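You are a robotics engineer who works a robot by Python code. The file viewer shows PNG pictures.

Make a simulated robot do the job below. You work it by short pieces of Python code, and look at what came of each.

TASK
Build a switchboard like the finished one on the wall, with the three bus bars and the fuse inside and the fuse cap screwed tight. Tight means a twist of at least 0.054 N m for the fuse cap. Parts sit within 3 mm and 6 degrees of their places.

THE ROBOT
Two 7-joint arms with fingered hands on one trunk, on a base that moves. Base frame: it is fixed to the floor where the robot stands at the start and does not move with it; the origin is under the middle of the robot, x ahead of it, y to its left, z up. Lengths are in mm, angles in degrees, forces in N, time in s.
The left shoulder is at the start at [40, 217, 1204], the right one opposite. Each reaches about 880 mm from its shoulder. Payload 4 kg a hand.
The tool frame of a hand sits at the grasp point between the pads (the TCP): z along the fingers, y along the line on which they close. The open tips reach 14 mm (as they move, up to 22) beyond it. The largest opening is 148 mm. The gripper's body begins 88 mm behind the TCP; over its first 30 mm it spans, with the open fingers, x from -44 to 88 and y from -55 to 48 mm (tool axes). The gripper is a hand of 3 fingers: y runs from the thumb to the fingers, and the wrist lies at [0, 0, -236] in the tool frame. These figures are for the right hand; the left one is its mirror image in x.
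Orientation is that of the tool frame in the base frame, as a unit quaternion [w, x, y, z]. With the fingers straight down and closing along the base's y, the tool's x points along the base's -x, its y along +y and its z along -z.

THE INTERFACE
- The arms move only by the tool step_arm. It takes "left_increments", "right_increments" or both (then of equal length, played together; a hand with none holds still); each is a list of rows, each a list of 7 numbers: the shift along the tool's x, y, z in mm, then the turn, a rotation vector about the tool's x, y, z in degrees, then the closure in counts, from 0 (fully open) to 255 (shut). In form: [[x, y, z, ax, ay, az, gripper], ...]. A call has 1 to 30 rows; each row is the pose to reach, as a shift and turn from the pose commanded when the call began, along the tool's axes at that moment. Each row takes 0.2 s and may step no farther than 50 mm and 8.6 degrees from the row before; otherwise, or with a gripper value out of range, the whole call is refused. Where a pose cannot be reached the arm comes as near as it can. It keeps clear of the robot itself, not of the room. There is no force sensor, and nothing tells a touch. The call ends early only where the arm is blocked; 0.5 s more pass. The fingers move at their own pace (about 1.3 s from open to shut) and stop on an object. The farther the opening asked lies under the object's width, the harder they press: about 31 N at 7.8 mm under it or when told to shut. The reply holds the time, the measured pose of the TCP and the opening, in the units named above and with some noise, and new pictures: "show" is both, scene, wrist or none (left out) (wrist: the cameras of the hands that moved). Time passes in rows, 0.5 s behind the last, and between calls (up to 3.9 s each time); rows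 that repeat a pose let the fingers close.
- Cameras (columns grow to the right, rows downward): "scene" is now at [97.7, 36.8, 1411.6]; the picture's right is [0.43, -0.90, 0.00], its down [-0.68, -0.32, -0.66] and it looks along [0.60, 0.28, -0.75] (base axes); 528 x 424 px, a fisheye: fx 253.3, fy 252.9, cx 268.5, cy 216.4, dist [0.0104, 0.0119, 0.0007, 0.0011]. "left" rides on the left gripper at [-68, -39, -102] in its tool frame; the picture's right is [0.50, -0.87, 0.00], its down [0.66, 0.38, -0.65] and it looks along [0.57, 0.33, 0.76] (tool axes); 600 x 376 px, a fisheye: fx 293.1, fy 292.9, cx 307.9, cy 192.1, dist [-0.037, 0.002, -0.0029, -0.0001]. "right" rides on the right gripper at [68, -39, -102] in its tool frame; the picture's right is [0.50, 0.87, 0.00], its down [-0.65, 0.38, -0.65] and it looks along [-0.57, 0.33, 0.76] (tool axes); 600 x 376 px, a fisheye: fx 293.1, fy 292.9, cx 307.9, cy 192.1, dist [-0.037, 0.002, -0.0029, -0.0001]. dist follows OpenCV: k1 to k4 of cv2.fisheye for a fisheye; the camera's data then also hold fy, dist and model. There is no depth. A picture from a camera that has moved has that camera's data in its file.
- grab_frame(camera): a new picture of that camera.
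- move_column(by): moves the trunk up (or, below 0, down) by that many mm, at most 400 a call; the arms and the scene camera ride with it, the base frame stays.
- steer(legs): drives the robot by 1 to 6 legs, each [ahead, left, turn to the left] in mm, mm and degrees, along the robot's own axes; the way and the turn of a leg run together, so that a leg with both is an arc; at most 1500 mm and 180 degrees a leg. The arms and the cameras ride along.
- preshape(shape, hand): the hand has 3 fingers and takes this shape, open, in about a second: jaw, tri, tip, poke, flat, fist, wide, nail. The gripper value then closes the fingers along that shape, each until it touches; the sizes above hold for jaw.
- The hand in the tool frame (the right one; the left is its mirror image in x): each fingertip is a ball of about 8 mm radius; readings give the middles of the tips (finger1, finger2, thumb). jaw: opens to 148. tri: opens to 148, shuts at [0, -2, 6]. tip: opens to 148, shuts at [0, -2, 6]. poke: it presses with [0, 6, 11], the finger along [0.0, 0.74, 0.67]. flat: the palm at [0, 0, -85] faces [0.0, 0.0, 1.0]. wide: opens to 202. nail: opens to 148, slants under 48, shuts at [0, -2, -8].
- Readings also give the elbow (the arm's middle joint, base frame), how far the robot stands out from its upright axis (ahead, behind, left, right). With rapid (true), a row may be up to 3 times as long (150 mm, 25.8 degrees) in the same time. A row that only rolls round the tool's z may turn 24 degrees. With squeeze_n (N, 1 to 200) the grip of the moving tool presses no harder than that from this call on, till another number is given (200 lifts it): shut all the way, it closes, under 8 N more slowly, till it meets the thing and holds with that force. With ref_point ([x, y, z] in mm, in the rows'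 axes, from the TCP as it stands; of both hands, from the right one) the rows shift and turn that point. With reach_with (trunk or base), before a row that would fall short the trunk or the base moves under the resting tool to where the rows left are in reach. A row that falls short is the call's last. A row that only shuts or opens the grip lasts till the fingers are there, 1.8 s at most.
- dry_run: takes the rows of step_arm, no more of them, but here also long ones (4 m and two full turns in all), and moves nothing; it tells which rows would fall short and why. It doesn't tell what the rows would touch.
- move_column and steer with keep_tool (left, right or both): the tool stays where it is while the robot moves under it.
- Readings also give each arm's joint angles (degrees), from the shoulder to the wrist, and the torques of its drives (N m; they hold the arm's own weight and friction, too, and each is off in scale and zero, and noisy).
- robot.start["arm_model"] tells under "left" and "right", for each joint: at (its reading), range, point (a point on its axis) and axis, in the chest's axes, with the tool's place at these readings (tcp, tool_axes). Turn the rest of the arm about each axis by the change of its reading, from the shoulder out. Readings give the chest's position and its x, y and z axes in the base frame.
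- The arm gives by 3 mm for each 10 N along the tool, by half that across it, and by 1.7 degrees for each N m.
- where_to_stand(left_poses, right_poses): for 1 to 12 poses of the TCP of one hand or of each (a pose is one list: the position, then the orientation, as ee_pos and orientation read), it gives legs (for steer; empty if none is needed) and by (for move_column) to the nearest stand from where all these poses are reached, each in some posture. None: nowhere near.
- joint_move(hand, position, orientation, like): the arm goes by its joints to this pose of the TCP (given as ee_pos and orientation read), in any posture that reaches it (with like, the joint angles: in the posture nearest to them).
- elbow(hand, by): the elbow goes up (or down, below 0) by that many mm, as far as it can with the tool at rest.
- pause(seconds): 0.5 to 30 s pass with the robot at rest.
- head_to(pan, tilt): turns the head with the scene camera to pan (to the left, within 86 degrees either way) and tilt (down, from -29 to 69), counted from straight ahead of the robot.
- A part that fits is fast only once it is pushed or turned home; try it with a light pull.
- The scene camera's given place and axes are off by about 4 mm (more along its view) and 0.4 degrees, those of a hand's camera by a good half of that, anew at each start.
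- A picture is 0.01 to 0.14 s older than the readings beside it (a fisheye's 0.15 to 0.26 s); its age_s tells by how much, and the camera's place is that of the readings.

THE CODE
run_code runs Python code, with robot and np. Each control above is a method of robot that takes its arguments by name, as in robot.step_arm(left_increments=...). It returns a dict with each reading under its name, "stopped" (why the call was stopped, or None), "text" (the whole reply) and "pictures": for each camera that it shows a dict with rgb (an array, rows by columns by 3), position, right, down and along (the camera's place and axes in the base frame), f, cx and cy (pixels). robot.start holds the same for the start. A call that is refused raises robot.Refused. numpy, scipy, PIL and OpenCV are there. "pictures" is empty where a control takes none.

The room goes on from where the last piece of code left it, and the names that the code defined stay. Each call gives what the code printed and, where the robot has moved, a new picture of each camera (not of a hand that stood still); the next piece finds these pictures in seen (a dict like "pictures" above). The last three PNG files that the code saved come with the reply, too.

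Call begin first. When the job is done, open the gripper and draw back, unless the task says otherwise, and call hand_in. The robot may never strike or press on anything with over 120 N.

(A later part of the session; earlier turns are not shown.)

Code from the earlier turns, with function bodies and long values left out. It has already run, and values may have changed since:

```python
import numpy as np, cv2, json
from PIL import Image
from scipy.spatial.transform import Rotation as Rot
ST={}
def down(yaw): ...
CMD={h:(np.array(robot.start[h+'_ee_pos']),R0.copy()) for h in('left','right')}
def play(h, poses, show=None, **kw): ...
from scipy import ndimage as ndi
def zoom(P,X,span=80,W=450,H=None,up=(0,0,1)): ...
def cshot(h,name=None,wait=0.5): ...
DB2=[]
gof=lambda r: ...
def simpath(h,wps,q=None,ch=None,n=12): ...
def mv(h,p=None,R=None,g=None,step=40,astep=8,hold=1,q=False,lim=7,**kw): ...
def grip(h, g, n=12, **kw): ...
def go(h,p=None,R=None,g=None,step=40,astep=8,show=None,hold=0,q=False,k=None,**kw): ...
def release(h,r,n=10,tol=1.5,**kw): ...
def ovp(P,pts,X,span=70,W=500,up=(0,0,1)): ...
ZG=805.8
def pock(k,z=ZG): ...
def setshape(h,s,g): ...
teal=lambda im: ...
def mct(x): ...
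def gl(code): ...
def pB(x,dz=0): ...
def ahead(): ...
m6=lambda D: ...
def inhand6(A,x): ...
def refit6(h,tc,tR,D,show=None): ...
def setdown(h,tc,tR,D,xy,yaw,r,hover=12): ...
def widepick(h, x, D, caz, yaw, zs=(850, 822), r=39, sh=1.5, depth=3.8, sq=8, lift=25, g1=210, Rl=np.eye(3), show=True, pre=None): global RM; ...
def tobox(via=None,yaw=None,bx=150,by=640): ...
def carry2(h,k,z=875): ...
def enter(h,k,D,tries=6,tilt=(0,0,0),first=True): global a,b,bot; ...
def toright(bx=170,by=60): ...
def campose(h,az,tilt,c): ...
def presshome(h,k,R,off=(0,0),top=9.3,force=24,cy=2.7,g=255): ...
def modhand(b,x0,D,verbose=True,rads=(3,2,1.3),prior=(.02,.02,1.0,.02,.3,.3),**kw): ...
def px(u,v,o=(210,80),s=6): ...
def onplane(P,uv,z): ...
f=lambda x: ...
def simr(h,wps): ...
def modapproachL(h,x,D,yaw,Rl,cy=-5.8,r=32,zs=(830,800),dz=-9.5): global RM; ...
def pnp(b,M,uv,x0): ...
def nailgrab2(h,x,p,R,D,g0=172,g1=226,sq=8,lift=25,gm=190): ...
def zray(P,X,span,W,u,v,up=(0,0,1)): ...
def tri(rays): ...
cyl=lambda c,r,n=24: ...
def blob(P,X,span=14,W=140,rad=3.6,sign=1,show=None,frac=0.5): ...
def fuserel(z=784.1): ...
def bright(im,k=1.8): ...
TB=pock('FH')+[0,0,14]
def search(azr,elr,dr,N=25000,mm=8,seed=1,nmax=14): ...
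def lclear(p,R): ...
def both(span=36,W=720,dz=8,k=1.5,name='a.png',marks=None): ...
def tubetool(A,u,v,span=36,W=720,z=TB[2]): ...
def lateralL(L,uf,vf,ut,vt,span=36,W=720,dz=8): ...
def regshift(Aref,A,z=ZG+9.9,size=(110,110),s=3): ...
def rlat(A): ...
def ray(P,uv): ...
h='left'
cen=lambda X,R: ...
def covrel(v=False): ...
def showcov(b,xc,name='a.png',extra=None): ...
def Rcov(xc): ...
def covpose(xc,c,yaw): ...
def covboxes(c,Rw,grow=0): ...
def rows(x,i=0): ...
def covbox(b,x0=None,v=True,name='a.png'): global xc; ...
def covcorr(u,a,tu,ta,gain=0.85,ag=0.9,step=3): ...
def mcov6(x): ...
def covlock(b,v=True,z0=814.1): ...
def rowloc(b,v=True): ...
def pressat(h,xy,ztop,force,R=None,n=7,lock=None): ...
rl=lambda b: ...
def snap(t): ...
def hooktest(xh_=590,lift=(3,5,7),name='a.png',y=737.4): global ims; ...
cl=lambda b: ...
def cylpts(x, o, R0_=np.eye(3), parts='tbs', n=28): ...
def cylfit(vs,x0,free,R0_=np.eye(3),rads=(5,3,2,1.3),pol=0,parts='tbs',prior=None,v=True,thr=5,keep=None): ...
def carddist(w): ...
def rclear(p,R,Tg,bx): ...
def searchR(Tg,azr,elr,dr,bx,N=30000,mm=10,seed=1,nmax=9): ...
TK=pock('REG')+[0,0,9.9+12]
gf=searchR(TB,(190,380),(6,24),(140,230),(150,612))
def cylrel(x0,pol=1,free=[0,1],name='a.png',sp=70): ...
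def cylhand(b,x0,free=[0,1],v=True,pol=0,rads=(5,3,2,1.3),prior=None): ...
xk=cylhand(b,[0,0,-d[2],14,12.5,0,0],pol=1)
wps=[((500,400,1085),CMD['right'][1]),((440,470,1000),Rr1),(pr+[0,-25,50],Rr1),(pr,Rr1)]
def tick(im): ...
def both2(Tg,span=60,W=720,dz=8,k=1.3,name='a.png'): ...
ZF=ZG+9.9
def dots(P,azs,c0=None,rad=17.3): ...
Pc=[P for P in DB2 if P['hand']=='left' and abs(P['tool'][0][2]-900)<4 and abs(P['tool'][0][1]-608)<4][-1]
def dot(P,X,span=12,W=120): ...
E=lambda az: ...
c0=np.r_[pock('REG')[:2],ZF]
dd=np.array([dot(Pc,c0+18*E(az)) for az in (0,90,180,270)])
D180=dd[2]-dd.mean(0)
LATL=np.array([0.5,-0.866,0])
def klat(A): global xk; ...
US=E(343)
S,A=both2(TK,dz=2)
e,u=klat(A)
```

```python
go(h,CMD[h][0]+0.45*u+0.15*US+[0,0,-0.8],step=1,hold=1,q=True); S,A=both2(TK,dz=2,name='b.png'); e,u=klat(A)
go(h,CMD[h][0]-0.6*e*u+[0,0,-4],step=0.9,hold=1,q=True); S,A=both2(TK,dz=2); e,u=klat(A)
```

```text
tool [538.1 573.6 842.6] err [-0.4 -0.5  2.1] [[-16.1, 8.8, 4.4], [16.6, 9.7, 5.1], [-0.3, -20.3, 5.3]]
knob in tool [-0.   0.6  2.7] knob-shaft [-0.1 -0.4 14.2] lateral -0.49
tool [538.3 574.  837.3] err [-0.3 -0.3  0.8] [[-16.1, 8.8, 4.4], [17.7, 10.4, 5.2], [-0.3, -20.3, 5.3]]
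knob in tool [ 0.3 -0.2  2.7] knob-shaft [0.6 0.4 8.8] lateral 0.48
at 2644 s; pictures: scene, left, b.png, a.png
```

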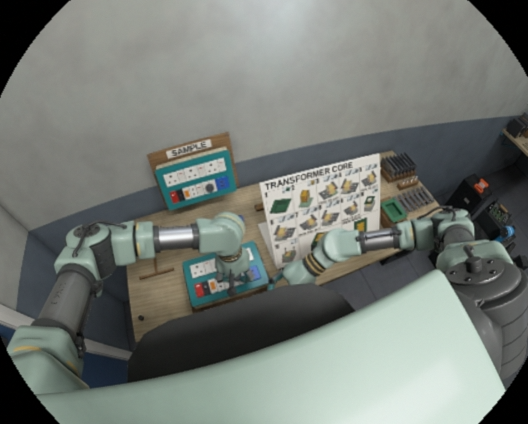

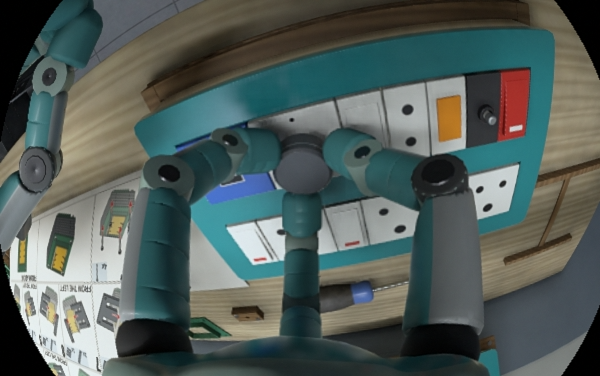

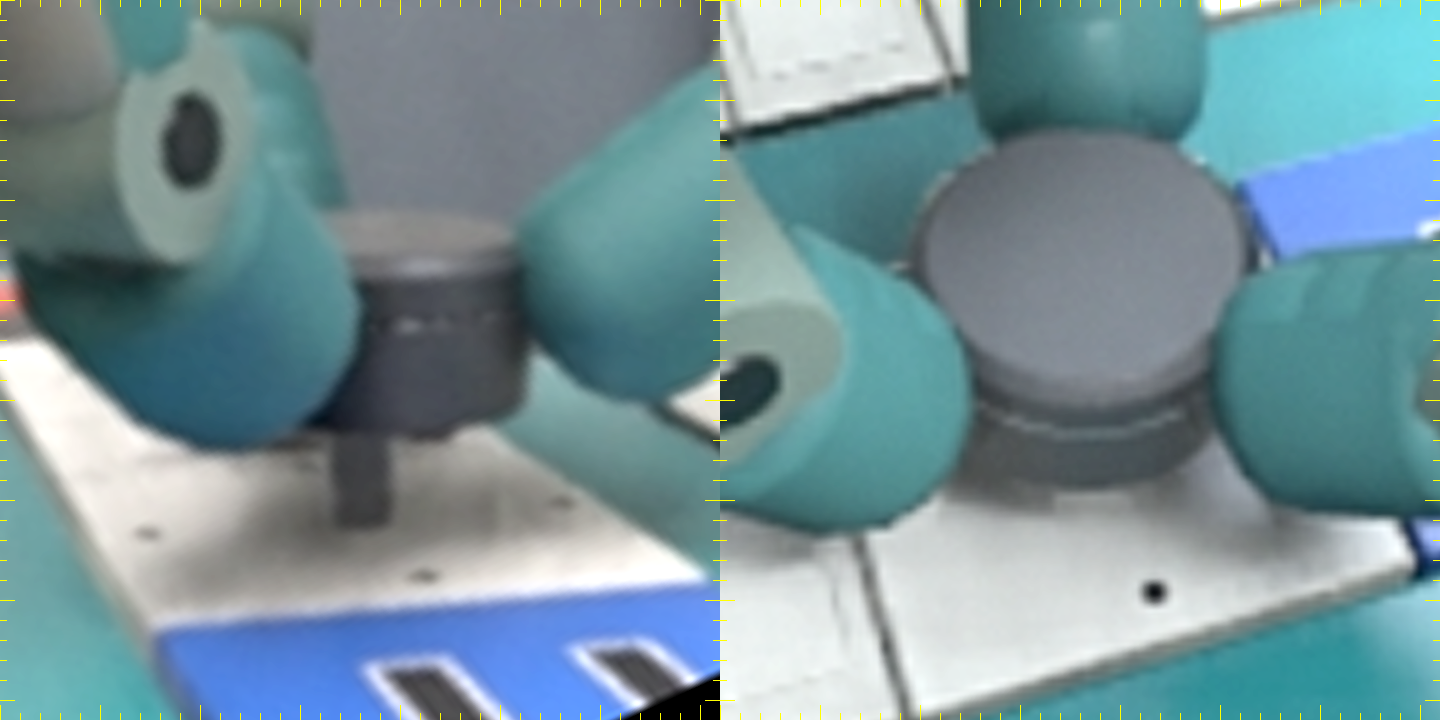

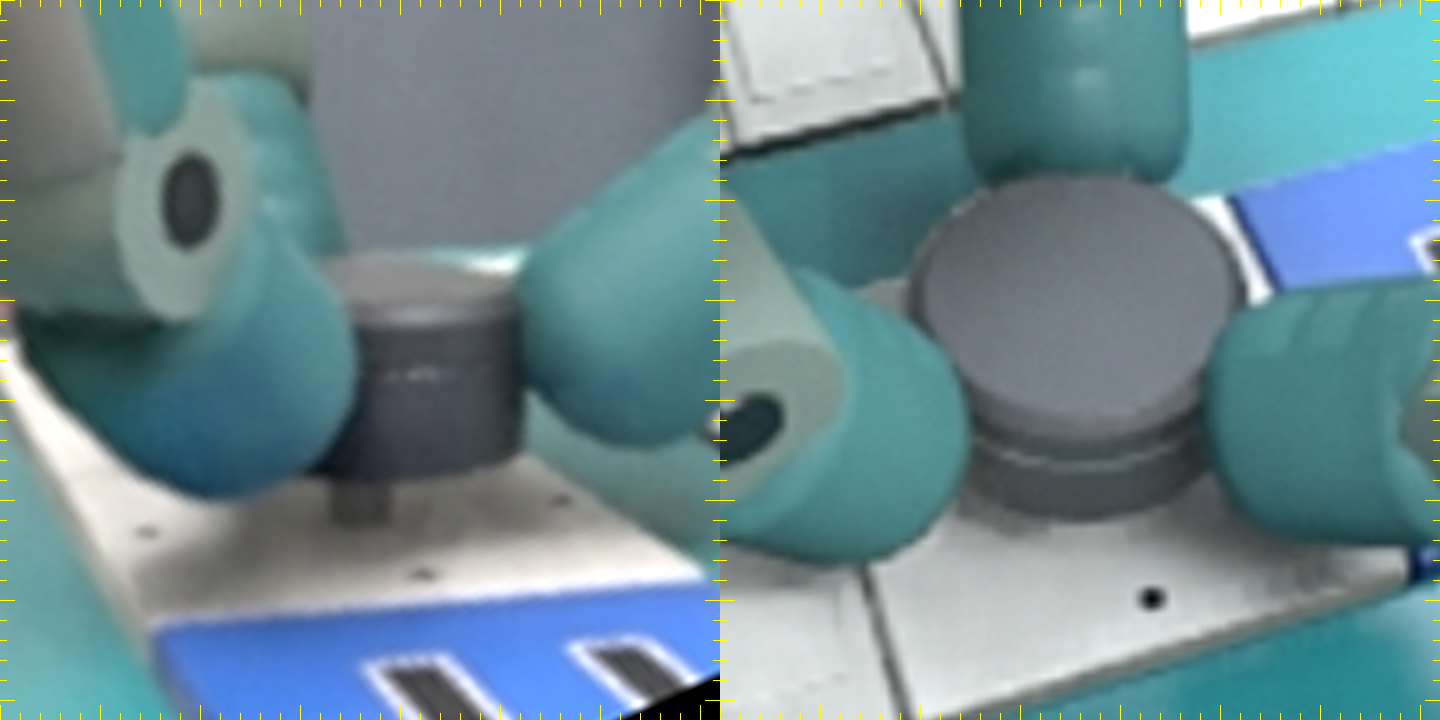

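```python
go(h,CMD[h][0]-0.3*u+[0,0,-4.0],step=0.9,hold=1,q=True); S,A=both2(TK,dz=2,name='b.png')
print(release(h,28)); p0,R=CMD[h]; mv(h,p0+[0,0,8],step=2,q=True); mv(h,p0+[0,0,30],step=8,q=True); S,A=both2(TK,dz=2)
```

```text
tool [539.1 573.2 835.6] err [ 0.6 -0.8  3.1] [[-16.1, 8.8, 4.4], [17.7, 10.4, 5.2], [-0.3, -20.3, 5.3]]
release [27.9 27.5 27.7] 1
True
tool [538.6 574.4 863.4] err [0.1 0.3 0.9] [[-24.1, 14.1, 6.2], [23.4, 14.5, 5.5], [-0.7, -27.7, 6.3]]
at 2650 s; pictures: scene, left, b.png, a.png
```

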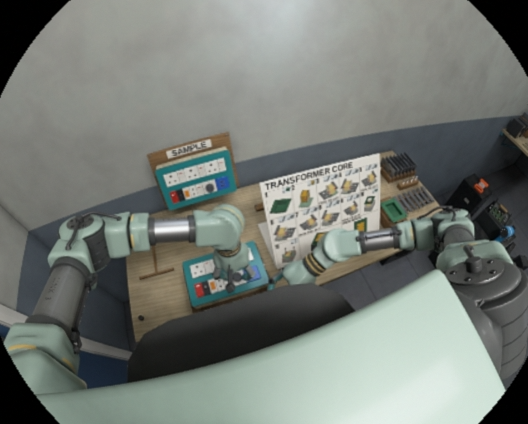

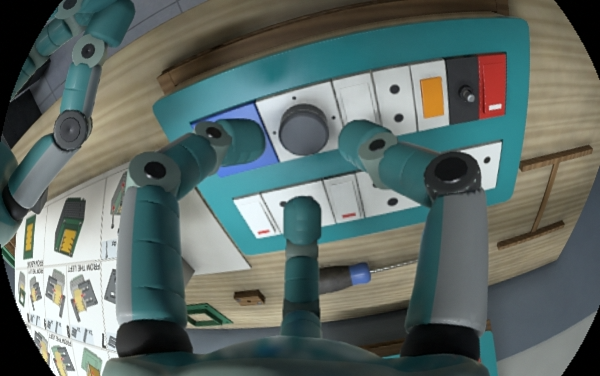

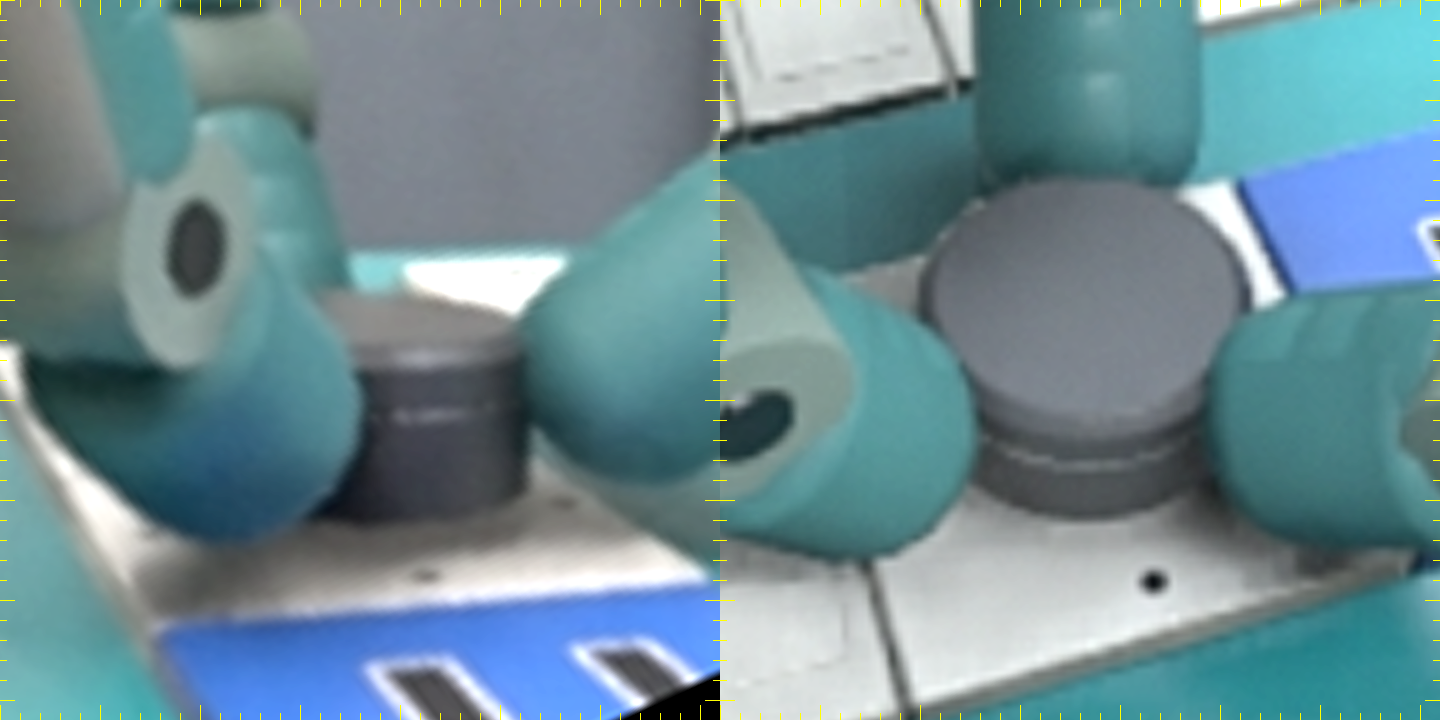

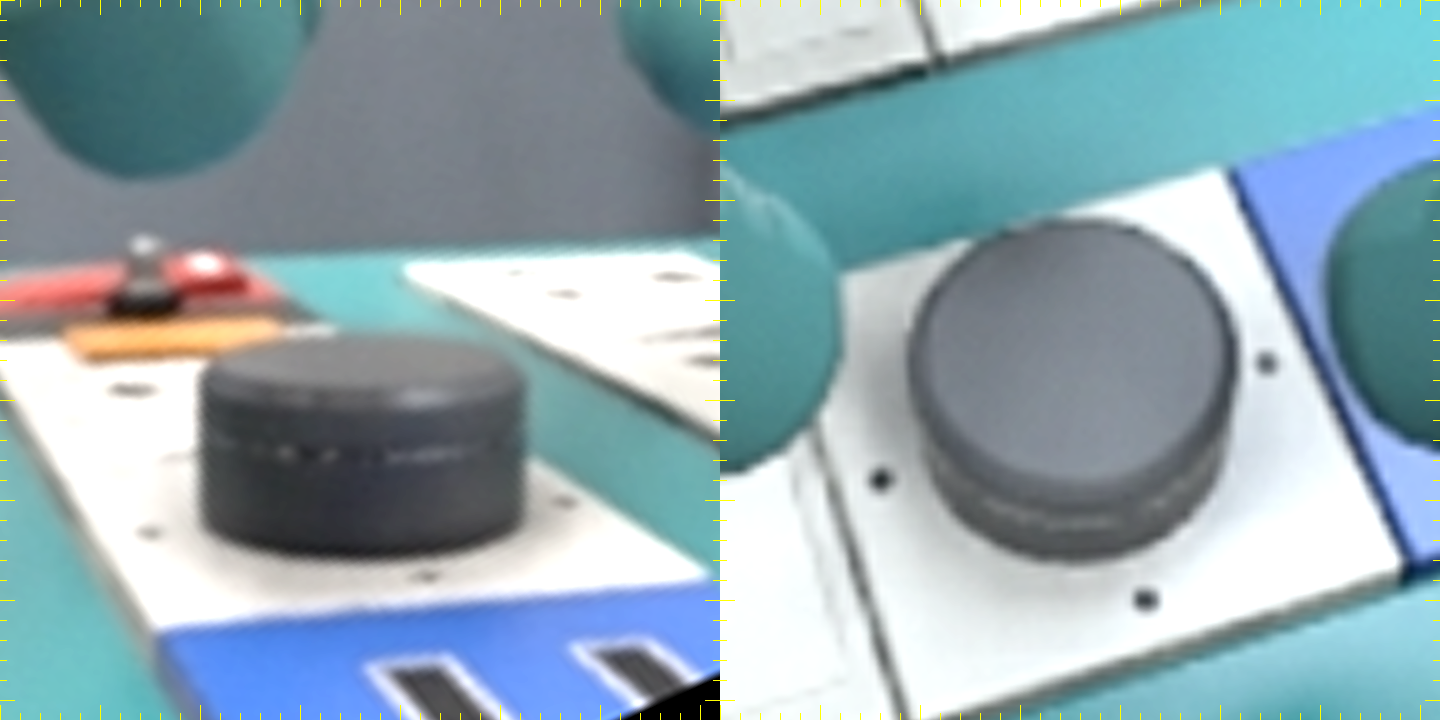

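```python
grip(h,255); KC=pock('REG')[:2]
pressat(h,KC,828.4,28,down(-167),lock=cl)
release(h,28); b=cshot(h); d=cl(b); CMD[h]=(b['tool'][0]-d,CMD[h][1]); mv(h,[KC[0],KC[1],838],step=4,q=True)
b=cshot(h); d=cl(b); CMD[h]=(b['tool'][0]-d,CMD[h][1]); mv(h,[KC[0],KC[1],831.6],step=2,q=True)
p,R=CMD[h]; play(h,[(p,R,g) for g in list(range(gof(28)+7,218,7))+[218]*3],squeeze_n=5); print(grip(h,218).round(1).tolist())
ims=[]
def snapS(t,Tg=TK+[0,0,-8],span=110,k=1.3):
    S=cshot('right'); ims.append(cv2.putText(tick(bright(zoom(S,Tg,span,700,420),k)),t,(25,40),0,0.8,(255,255,0),2)); A=cshot(h,wait=0); print(t,(A['tool'][0]-CMD[h][0]).round(1),A['tips'].tolist())
snapS('gripped'); go(h,p+[0,0,2],step=0.7,hold=1,q=True); snapS('+2'); go(h,p+[0,0,4],step=0.7,hold=1,q=True); snapS('+4')
go(h,p,step=0.8,hold=1,q=True); release(h,28); mv(h,p+[0,0,25],step=4,q=True); snapS('released')
Image.fromarray(np.vstack([np.hstack(ims[i:i+2]) for i in (0,2)])).save('a.png')
```

```text
lock [ 0.4  0.1 -0.8]
  press z 840.4 true [537.2 574.5 845.6] F 17 lock [2.4 0.2 1.4]
  press z 836.9 true [537.4 574.3 845.5] F 28 lock [2.4 0.1 1.5]
release [27.  27.6 27.8] 0
[[-17.2, 10.6, 4.2], [16.8, 11.2, 4.7], [-0.3, -20.9, 4.3]]
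gripped [ 1.1 -0.5 -0.2] [[-17.2, 10.6, 4.2], [16.8, 11.2, 4.7], [-0.3, -20.9, 4.3]]
+2 [ 1.6  0.5 -0.1] [[-17.6, 10.2, 5.0], [16.8, 11.2, 4.7], [-0.3, -20.9, 4.3]]
+4 [ 1.   0.6 -0.7] [[-17.6, 10.2, 5.0], [16.5, 9.3, 5.1], [-0.3, -20.9, 4.3]]
release [26.4 24.7 25.9] 9
released [ 1.4 -0.4  0.4] [[-23.9, 13.7, 6.0], [23.5, 12.6, 5.6], [0.1, -28.5, 4.7]]
at 2686 s; pictures: scene, left, a.png
```

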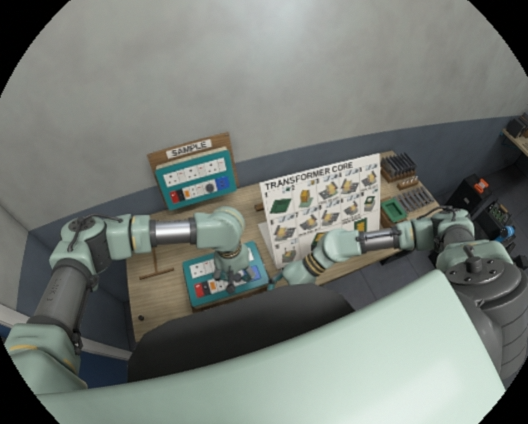

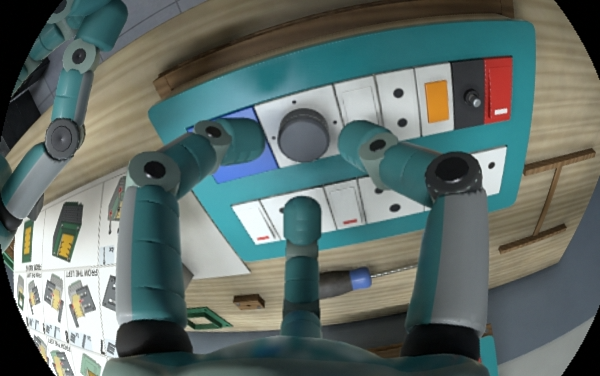

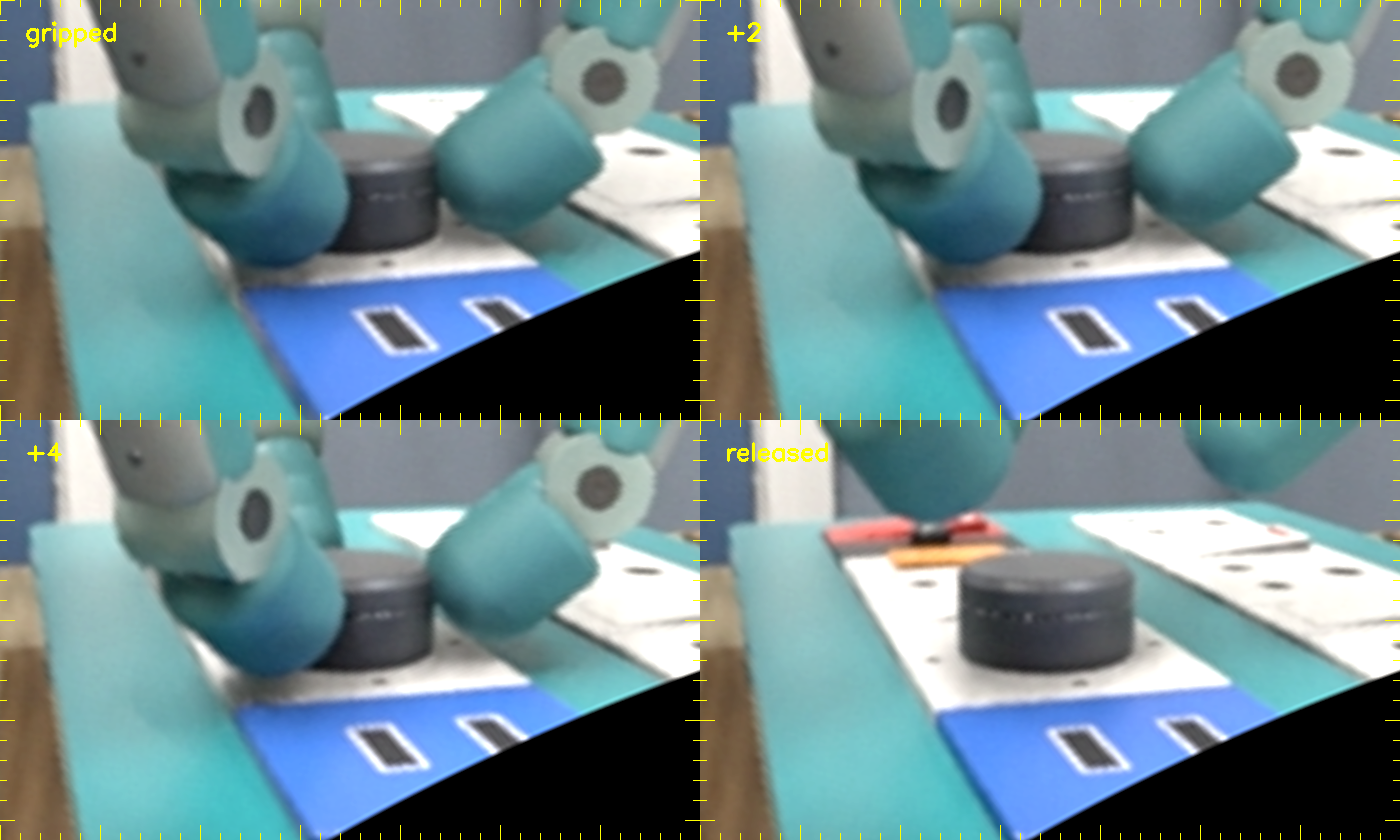

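```python
grip(h,255); pressat(h,KC,829.0,26,down(-167),lock=cl)
mv(h,[KC[0],KC[1],875],g=gof(26),step=15,q=True)
print(ST['left_joint angles'], ST["left joints allow a turn about the tool's z of"] )
for yw in (-60,-48,-38,-8):
    print(yw,simpath(h,[((520,920,800),down(yw)),((537,676,870),down(yw)),((537,676,832),down(yw))]))
```

```text
lock [ 0.3  0.1 -0.3]
  press z 841.0 true [536.1 573.5 846.2] F 17 lock [0.4 0.2 0.1]
  press z 838.1 true [536.2 573.7 845.9] F 26 lock [ 0.4 -0.1  0.2]
[69.3, 7.1, -106.6, 95.9, 92.4, -88.1, 44.6] [210.0, -130.0]
-60 [(0, [56, 54, -102, 102, 76, -67, 109], [387.0, 1102.0, 1201.0]), (0, [66, 24, -103, 106, 88, -90, 146], [506.0, 941.0, 1190.0]), (0, [61, 23, -103, 101, 83, -87, 142], [495.0, 935.0, 1165.0])]
-48 [(0, [55, 55, -102, 102, 76, -67, 120], [386.0, 1102.0, 1199.0]), (0, [65, 24, -102, 106, 88, -90, 158], [505.0, 941.0, 1188.0]), (0, [61, 23, -102, 101, 83, -87, 154], [494.0, 935.0, 1163.0])]
-38 [(0, [55, 55, -101, 102, 76, -68, 130], [384.0, 1103.0, 1198.0]), (0, [65, 24, -102, 106, 88, -91, 168], [504.0, 942.0, 1186.0]), (0, [60, 23, -102, 101, 83, -88, 164], [493.0, 936.0, 1162.0])]
-8 [(0, [54, 55, -99, 102, 76, -69, 160], [382.0, 1103.0, 1195.0]), (9, [10, -18, -9, 106, 54, -162, 159], [279.0, 705.0, 1002.0]), (0, [10, -9, -17, 101, 54, -148, 159], [281.0, 756.0, 989.0])]
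at 2696 s; pictures: scene, left
```

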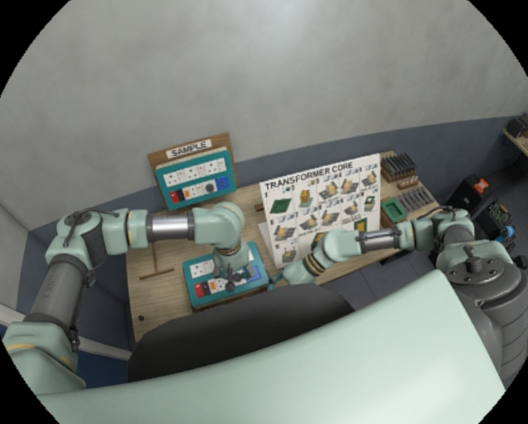

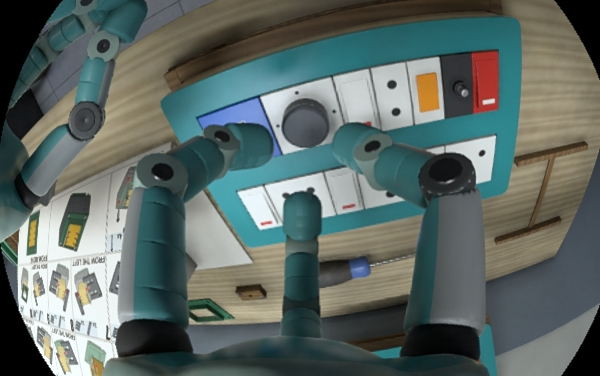

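```python
R=down(-158); FCx=np.array([520,920,773.4,8.2,13,0,0])
mv(h,[525,800,875],R,step=30,q=True); mv(h,[520,920,850],step=30,q=True); mv(h,[520,920,805],step=12,q=True)
x,d,A=cylrel(FCx,name=None); x2,d2,A=cylrel(x,free=[0,1,2],name=None); FCx[:2]=x[:2]
for zt in (-12,-2.5,-2.5):
    x,d,A=cylrel(FCx,name=None); e=d-[0,0,zt]
    if zt>-5 and np.abs(e).max()<0.6: break
    go(h,CMD[h][0]+e*[0.8,0.8,0.95],step=4,hold=1,q=True)
x,d,A=cylrel(FCx,name='b.png',sp=55); p,R=CMD[h]
play(h,[(p,R,g) for g in list(range(gof(26)+7,244,7))+[244]*3],squeeze_n=9); print(grip(h,244).round(1).tolist())
mv(h,p+[0,0,25],step=5,q=True)
b=cshot(h); xf=cylhand(b,[0,0,-d[2],8.2,13,0,0],pol=1); p,R=b['tool']; print(b['tips'].tolist())
Image.fromarray(bright(ovp(b,p+cylfit.pts[0]@R.T,p+[0,0,-8],50,800),1.6)).save('a.png')
```

```text
cyl [519.2 921.  773.4   8.2  13.    0.    0. ] rel [ -0.7   0.9 -31.2] err [-0.2  0.1 -0.4] 70
cyl [518.6 921.1 774.4   8.2  13.    0.    0. ] rel [ -1.1   0.8 -30.3] err [-0.3  0.2 -0.3] 70
cyl [519.2 921.  773.4   8.2  13.    0.    0. ] rel [ -0.6   0.8 -31.3] err [-0.2  0.2 -0.3] 70
cyl [519.7 921.5 773.4   8.2  13.    0.    0. ] rel [ -1.2   0.9 -12.7] err [ 1.4  0.  -0.6] 70
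cyl [520.  920.1 773.4   8.2  13.    0.    0. ] rel [-0.1 -0.  -3.6] err [ 1.6 -1.2  0. ] 67
cyl [520.3 920.3 773.4   8.2  13.    0.    0. ] rel [ 0.6 -0.7 -3.5] err [ 1.2 -0.4  0.9] 66
[[-11.6, 6.4, 3.8], [12.5, 7.3, 4.0], [0.2, -13.8, 4.9]]
cyl [1.96, 1.25, 3.49, 8.2, 13.0, 0.0, 0.0] n [18] med 0.23
[[-12.0, 6.6, 4.8], [12.5, 7.3, 4.0], [0.2, -13.8, 4.9]]
at 2714 s; pictures: scene, left, b.png, a.png
```

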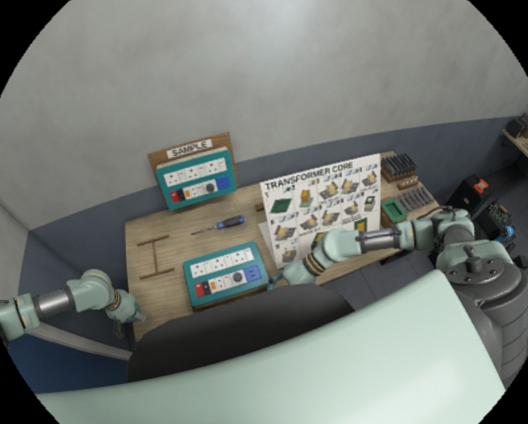

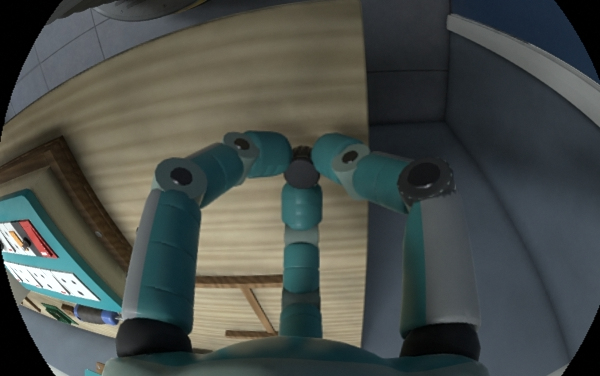

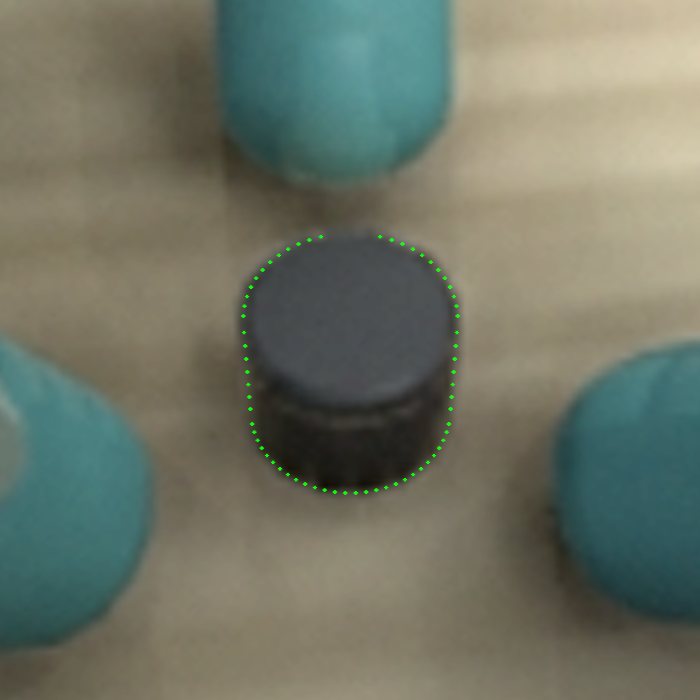

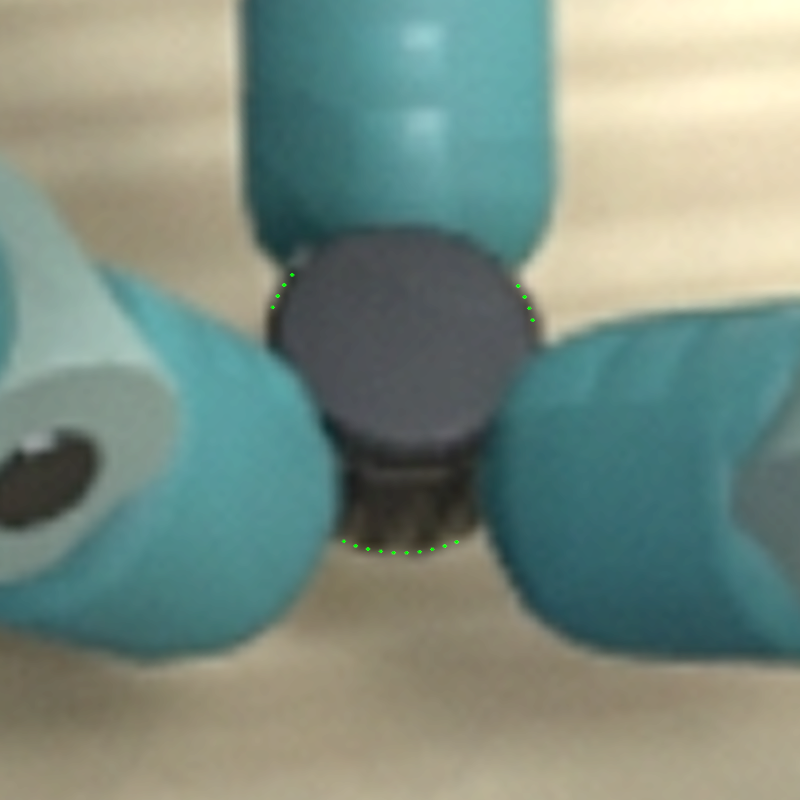

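```python
p,R=CMD[h]; mv(h,[p[0],p[1]-10,872],step=20,q=True); mv(h,[TB[0],TB[1],872],step=25,q=True)
pf,Rf=gf[0][6]+[0,-6,2],gf[0][7]; print(simpath('right',[(pf,Rf)])); mv('right',pf,Rf,step=15,astep=4)
mv(h,[TB[0],TB[1],851],step=6,q=True); S,A=both2(TB,span=45,dz=10,k=1.6)
```

```text
[(0, [46, 37, -91, 101, 110, -53, -134], [407.0, 192.0, 1121.0])]
right to [437.1 581.  852.5] err [1.3 0.2 2.1] [-0.1 -0.3  0.1] w 0.2 j [46, 38, -92, 102, 110, -52, -134] t 2720.3
tool [536.8 674.4 852.4] err [-0.6 -1.2  1.4] [[-12.4, 7.3, 4.5], [11.5, 6.9, 4.1], [0.2, -13.8, 4.9]]
at 2722 s; pictures: scene, right, left, a.png
```

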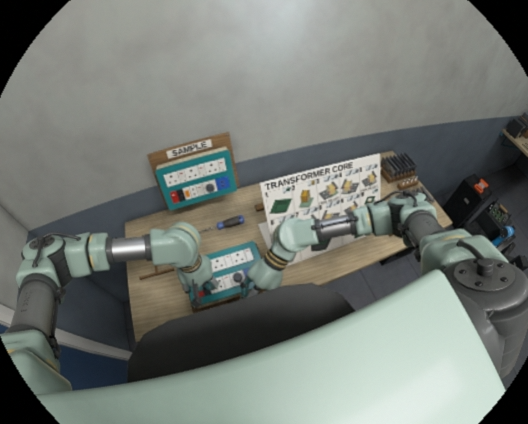

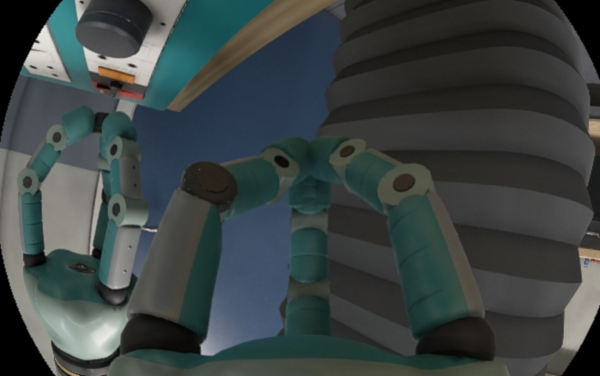

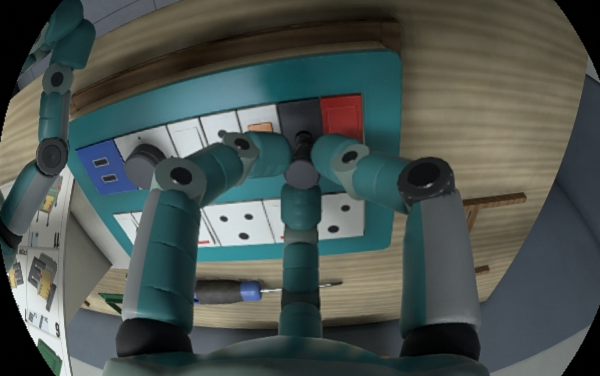

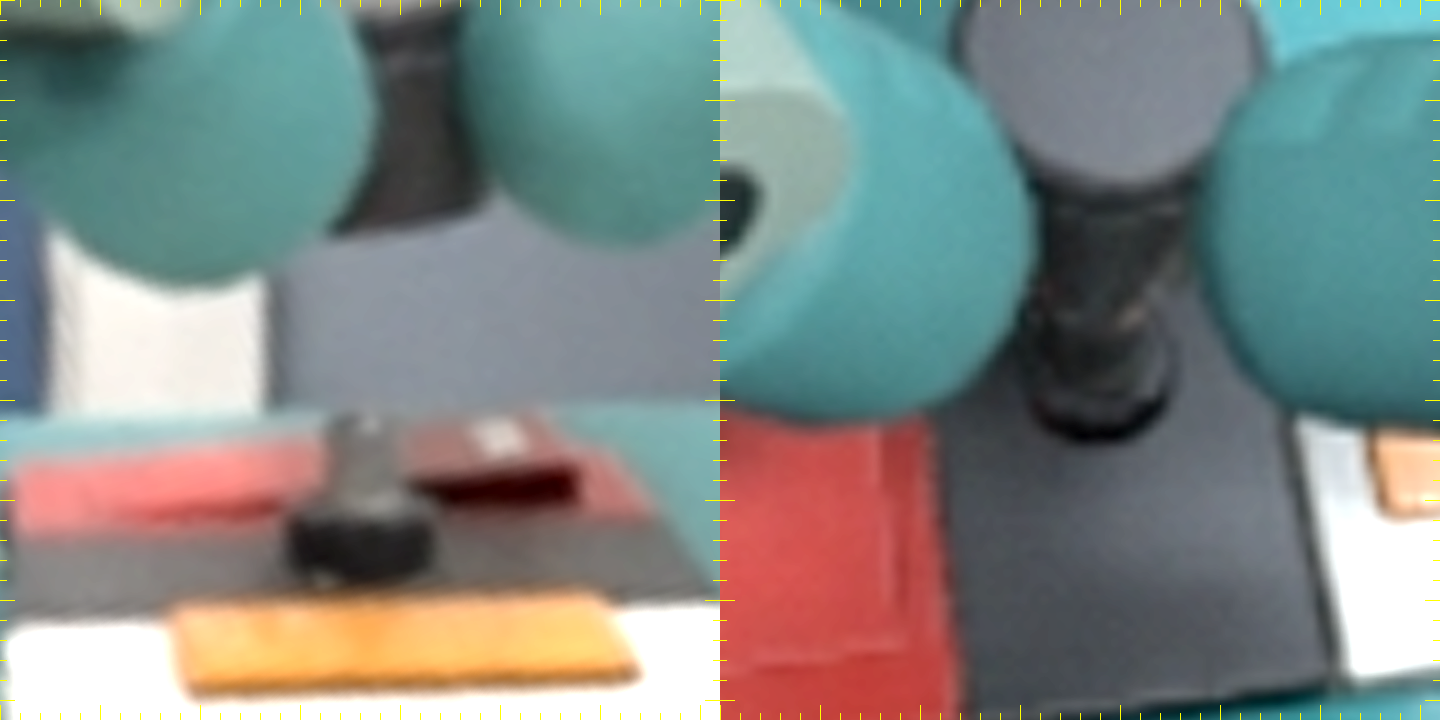

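```python
mv(h,[TB[0],TB[1],872],step=10,q=True); mv(h,[530,830,872],step=25,q=True); mv(h,[530,830,795],step=15,q=True)
for z in (781,777.5,775.6):
    go(h,[530,830,z],step=2,hold=1,q=True); A=cshot(h); print(z,A['tool'][0].round(1),A['tips'].tolist())
print(release(h,24,tol=2)); mv(h,[530,830,788],step=3,q=True); mv(h,[530,830,812],step=8,q=True)
FCx=np.array([530,830,774,8.2,13,0,0]); x,d,A=cylrel(FCx,name='a.png',sp=55); x2,d2,A=cylrel(x,free=[0,1,2],name=None)
```

```text
781 [529.  829.6 781.3] [[-11.8, 6.7, 4.1], [12.8, 6.9, 3.7], [-0.6, -13.9, 4.8]]
777.5 [530.6 829.6 778. ] [[-10.7, 7.2, 3.5], [12.8, 6.9, 3.7], [-0.6, -13.9, 4.8]]
775.6 [530.9 830.  775.2] [[-10.7, 7.2, 3.5], [12.8, 6.9, 3.7], [-0.6, -13.9, 4.8]]
release [23.7 23.2 23.3] 0
True
cyl [529.6 830.2 774.    8.2  13.    0.    0. ] rel [ -0.1   2.  -36.7] err [-0.3 -1.8 -1.3] 70
cyl [530.2 830.2 772.9   8.2  13.    0.    0. ] rel [  0.5   2.  -37.7] err [-0.3 -1.8 -1.4] 70
at 2737 s; pictures: scene, left, a.png
```

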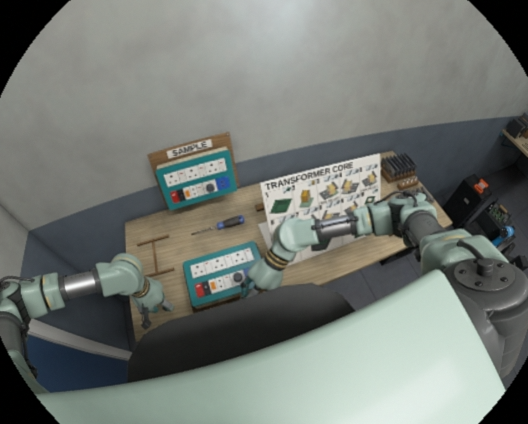

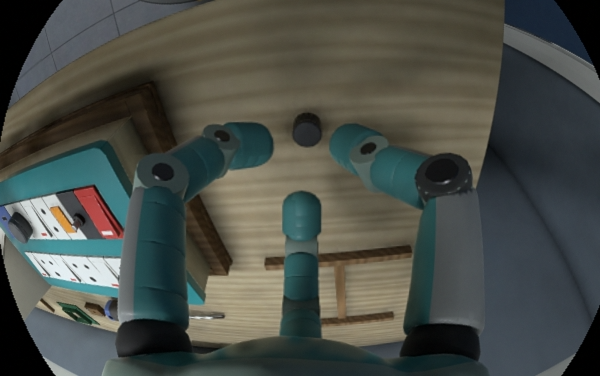

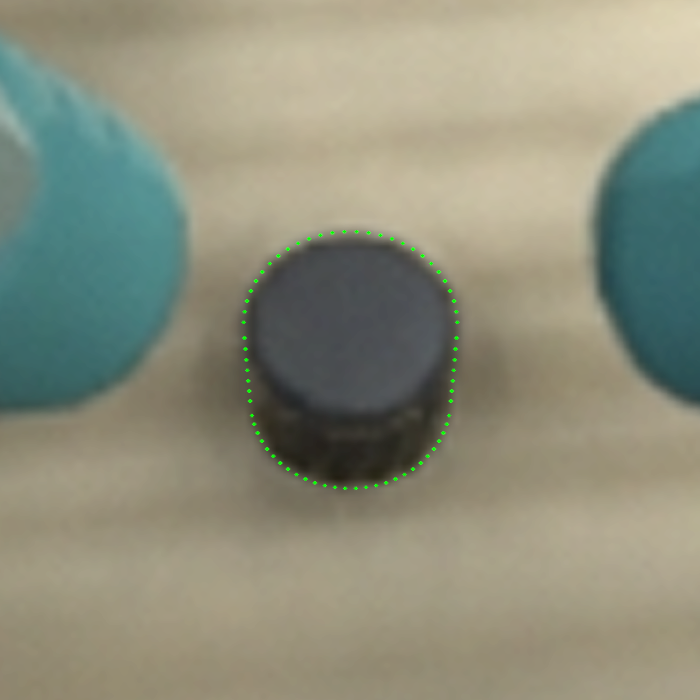

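```python
setshape(h,'nail',gof(26)); FCx=np.array([530,830.2,773.5,8.2,13,0,0])
for zt in (-12,2,9.0,9.0,9.0):
    x,d,A=cylrel(FCx,name=None); e=d-[0,0,zt]
    if zt>5 and np.abs(e).max()<0.6: break
    go(h,CMD[h][0]+e*[0.75,0.75,0.92],step=4,hold=1,q=True)
x,d,A=cylrel(FCx,name='b.png',sp=55); p,R=CMD[h]
play(h,[(p,R,g) for g in list(range(gof(26)+7,246,7))+[246]*3],squeeze_n=9); print(grip(h,246).round(1).tolist())
mv(h,p+[0,0,25],step=5,q=True)
b=cshot(h); xf=cylhand(b,[0,0,-d[2],8.2,13,0,0],pol=1); p,R=b['tool']; print(b['tips'].tolist())
Image.fromarray(bright(ovp(b,p+cylfit.pts[0]@R.T,p+[0,0,4],50,800),1.6)).save('a.png')
```

```text
cyl [529.8 830.2 773.5   8.2  13.    0.    0. ] rel [  0.2   2.  -37.1] err [-0.4 -1.8 -1.4] 70
cyl [531.6 830.  773.5   8.2  13.    0.    0. ] rel [  0.   -0.3 -16.6] err [ 1.4 -1.2  1.2] 69
cyl [530.6 831.6 773.5   8.2  13.    0.    0. ] rel [-0.   0.3  1.4] err [ 0.5 -0.   0.3] 68
cyl [531.9 830.6 773.5   8.2  13.    0.    0. ] rel [ 0.1 -0.8  8.7] err [ 1.7 -0.1 -0.1] 63
cyl [531.7 830.5 773.5   8.2  13.    0.    0. ] rel [-0.1 -0.9  8.7] err [1.6 0.5 0.2] 69
cyl [530.8 830.3 773.5   8.2  13.    0.    0. ] rel [-0.3  0.7  9. ] err [ 1.  -0.6  0.2] 67
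[[-12.4, 6.6, -9.9], [11.6, 7.5, -10.2], [0.5, -14.9, -10.2]]
cyl [-0.29, -0.59, -8.97, 8.2, 13.0, 0.0, 0.0] n [15] med 0.1
[[-12.4, 6.6, -9.9], [11.6, 7.5, -10.2], [0.5, -14.9, -10.2]]
at 2756 s; pictures: scene, left, b.png, a.png
```

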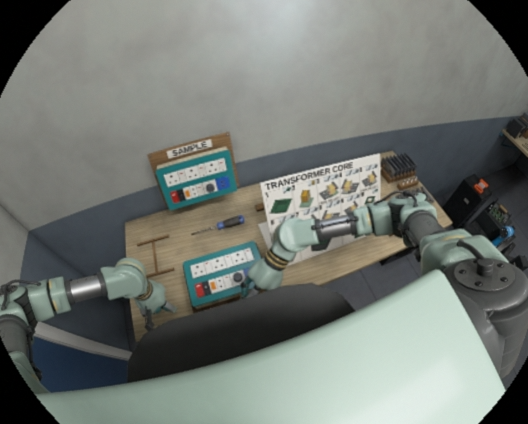

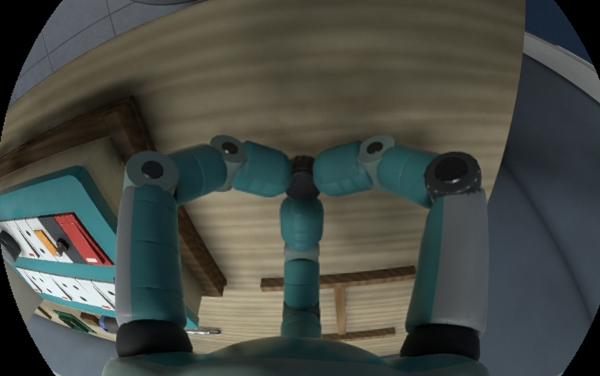

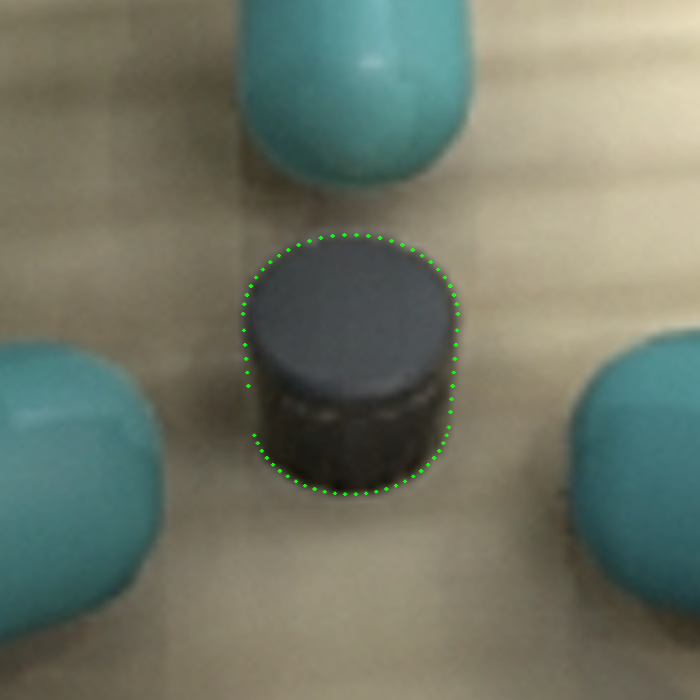

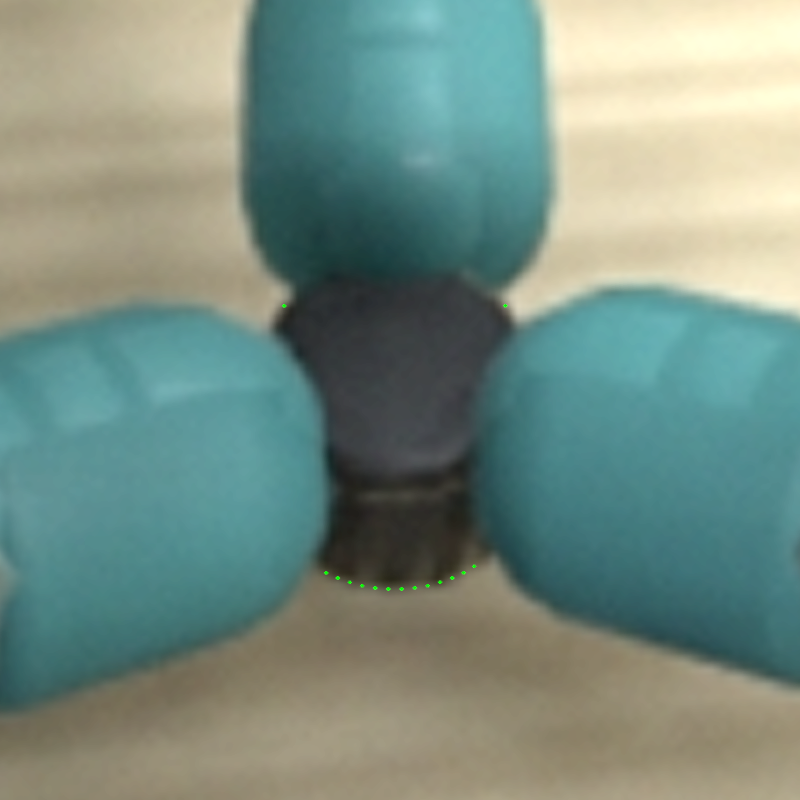

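```python
p,R=CMD[h]; mv(h,[p[0],p[1],860],step=20,q=True); mv(h,[TB[0],TB[1],860],step=20,q=True)
mv(h,[TB[0],TB[1],838],step=5,q=True); S,A=both2(TB,span=45,dz=8,k=1.6)
```

```text
tool [536.9 676.8 838.7] err [-0.5  1.1  0.7] [[-12.0, 5.7, -9.5], [11.5, 6.9, -9.9], [-0.1, -14.9, -9.7]]
at 2761 s; pictures: scene, left, a.png
```

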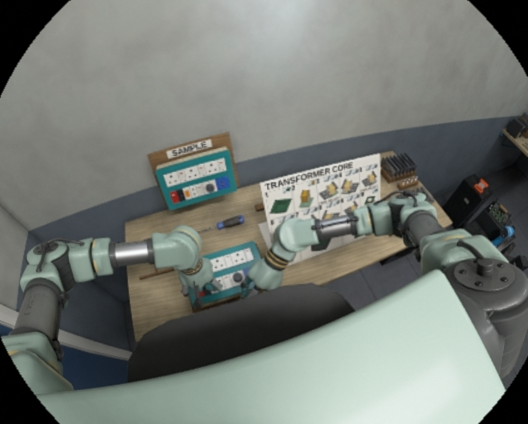

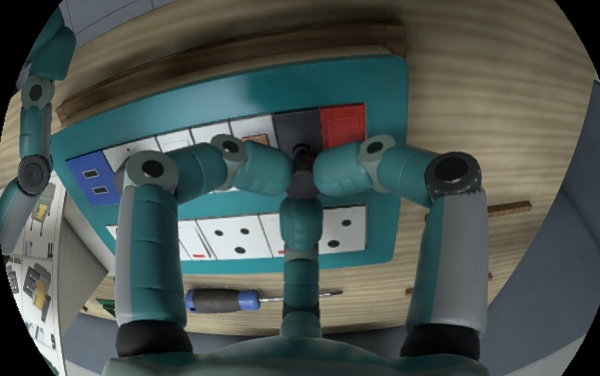

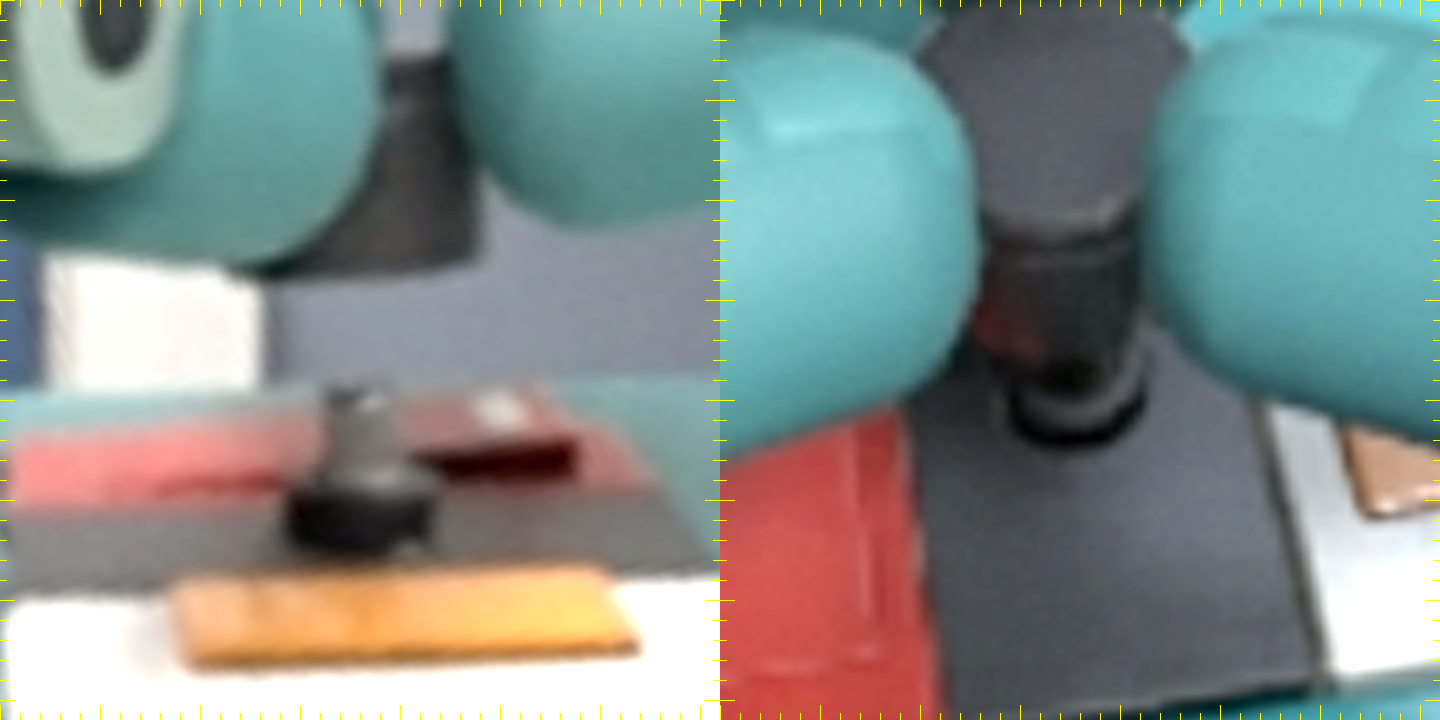

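```python
US=E(352); UA=E(262); tcap=np.array([-0.3,-0.6,4.0])
def capmove(dv,Rw=np.eye(3),step=1.5,astep=1.5):
    p,R=CMD[h]; c=p+R@tcap; R2=Rw@R; return go(h,c+np.array(dv)-R2@tcap,R2,step=step,astep=astep,hold=1,q=True)
capmove(0.5*US+1.0*UA+[0,0,-6],Rot.from_rotvec(E(82)*np.radians(2.5)).as_matrix()); S,A=both2(TB,span=45,dz=8,k=1.6)
```

```text
tool [539.2 674.9 832.4] err [1.3 0.3 0.4] [[-12.0, 5.7, -9.5], [11.8, 5.8, -9.7], [0.0, -14.8, -8.9]]
at 2763 s; pictures: scene, left, a.png
```

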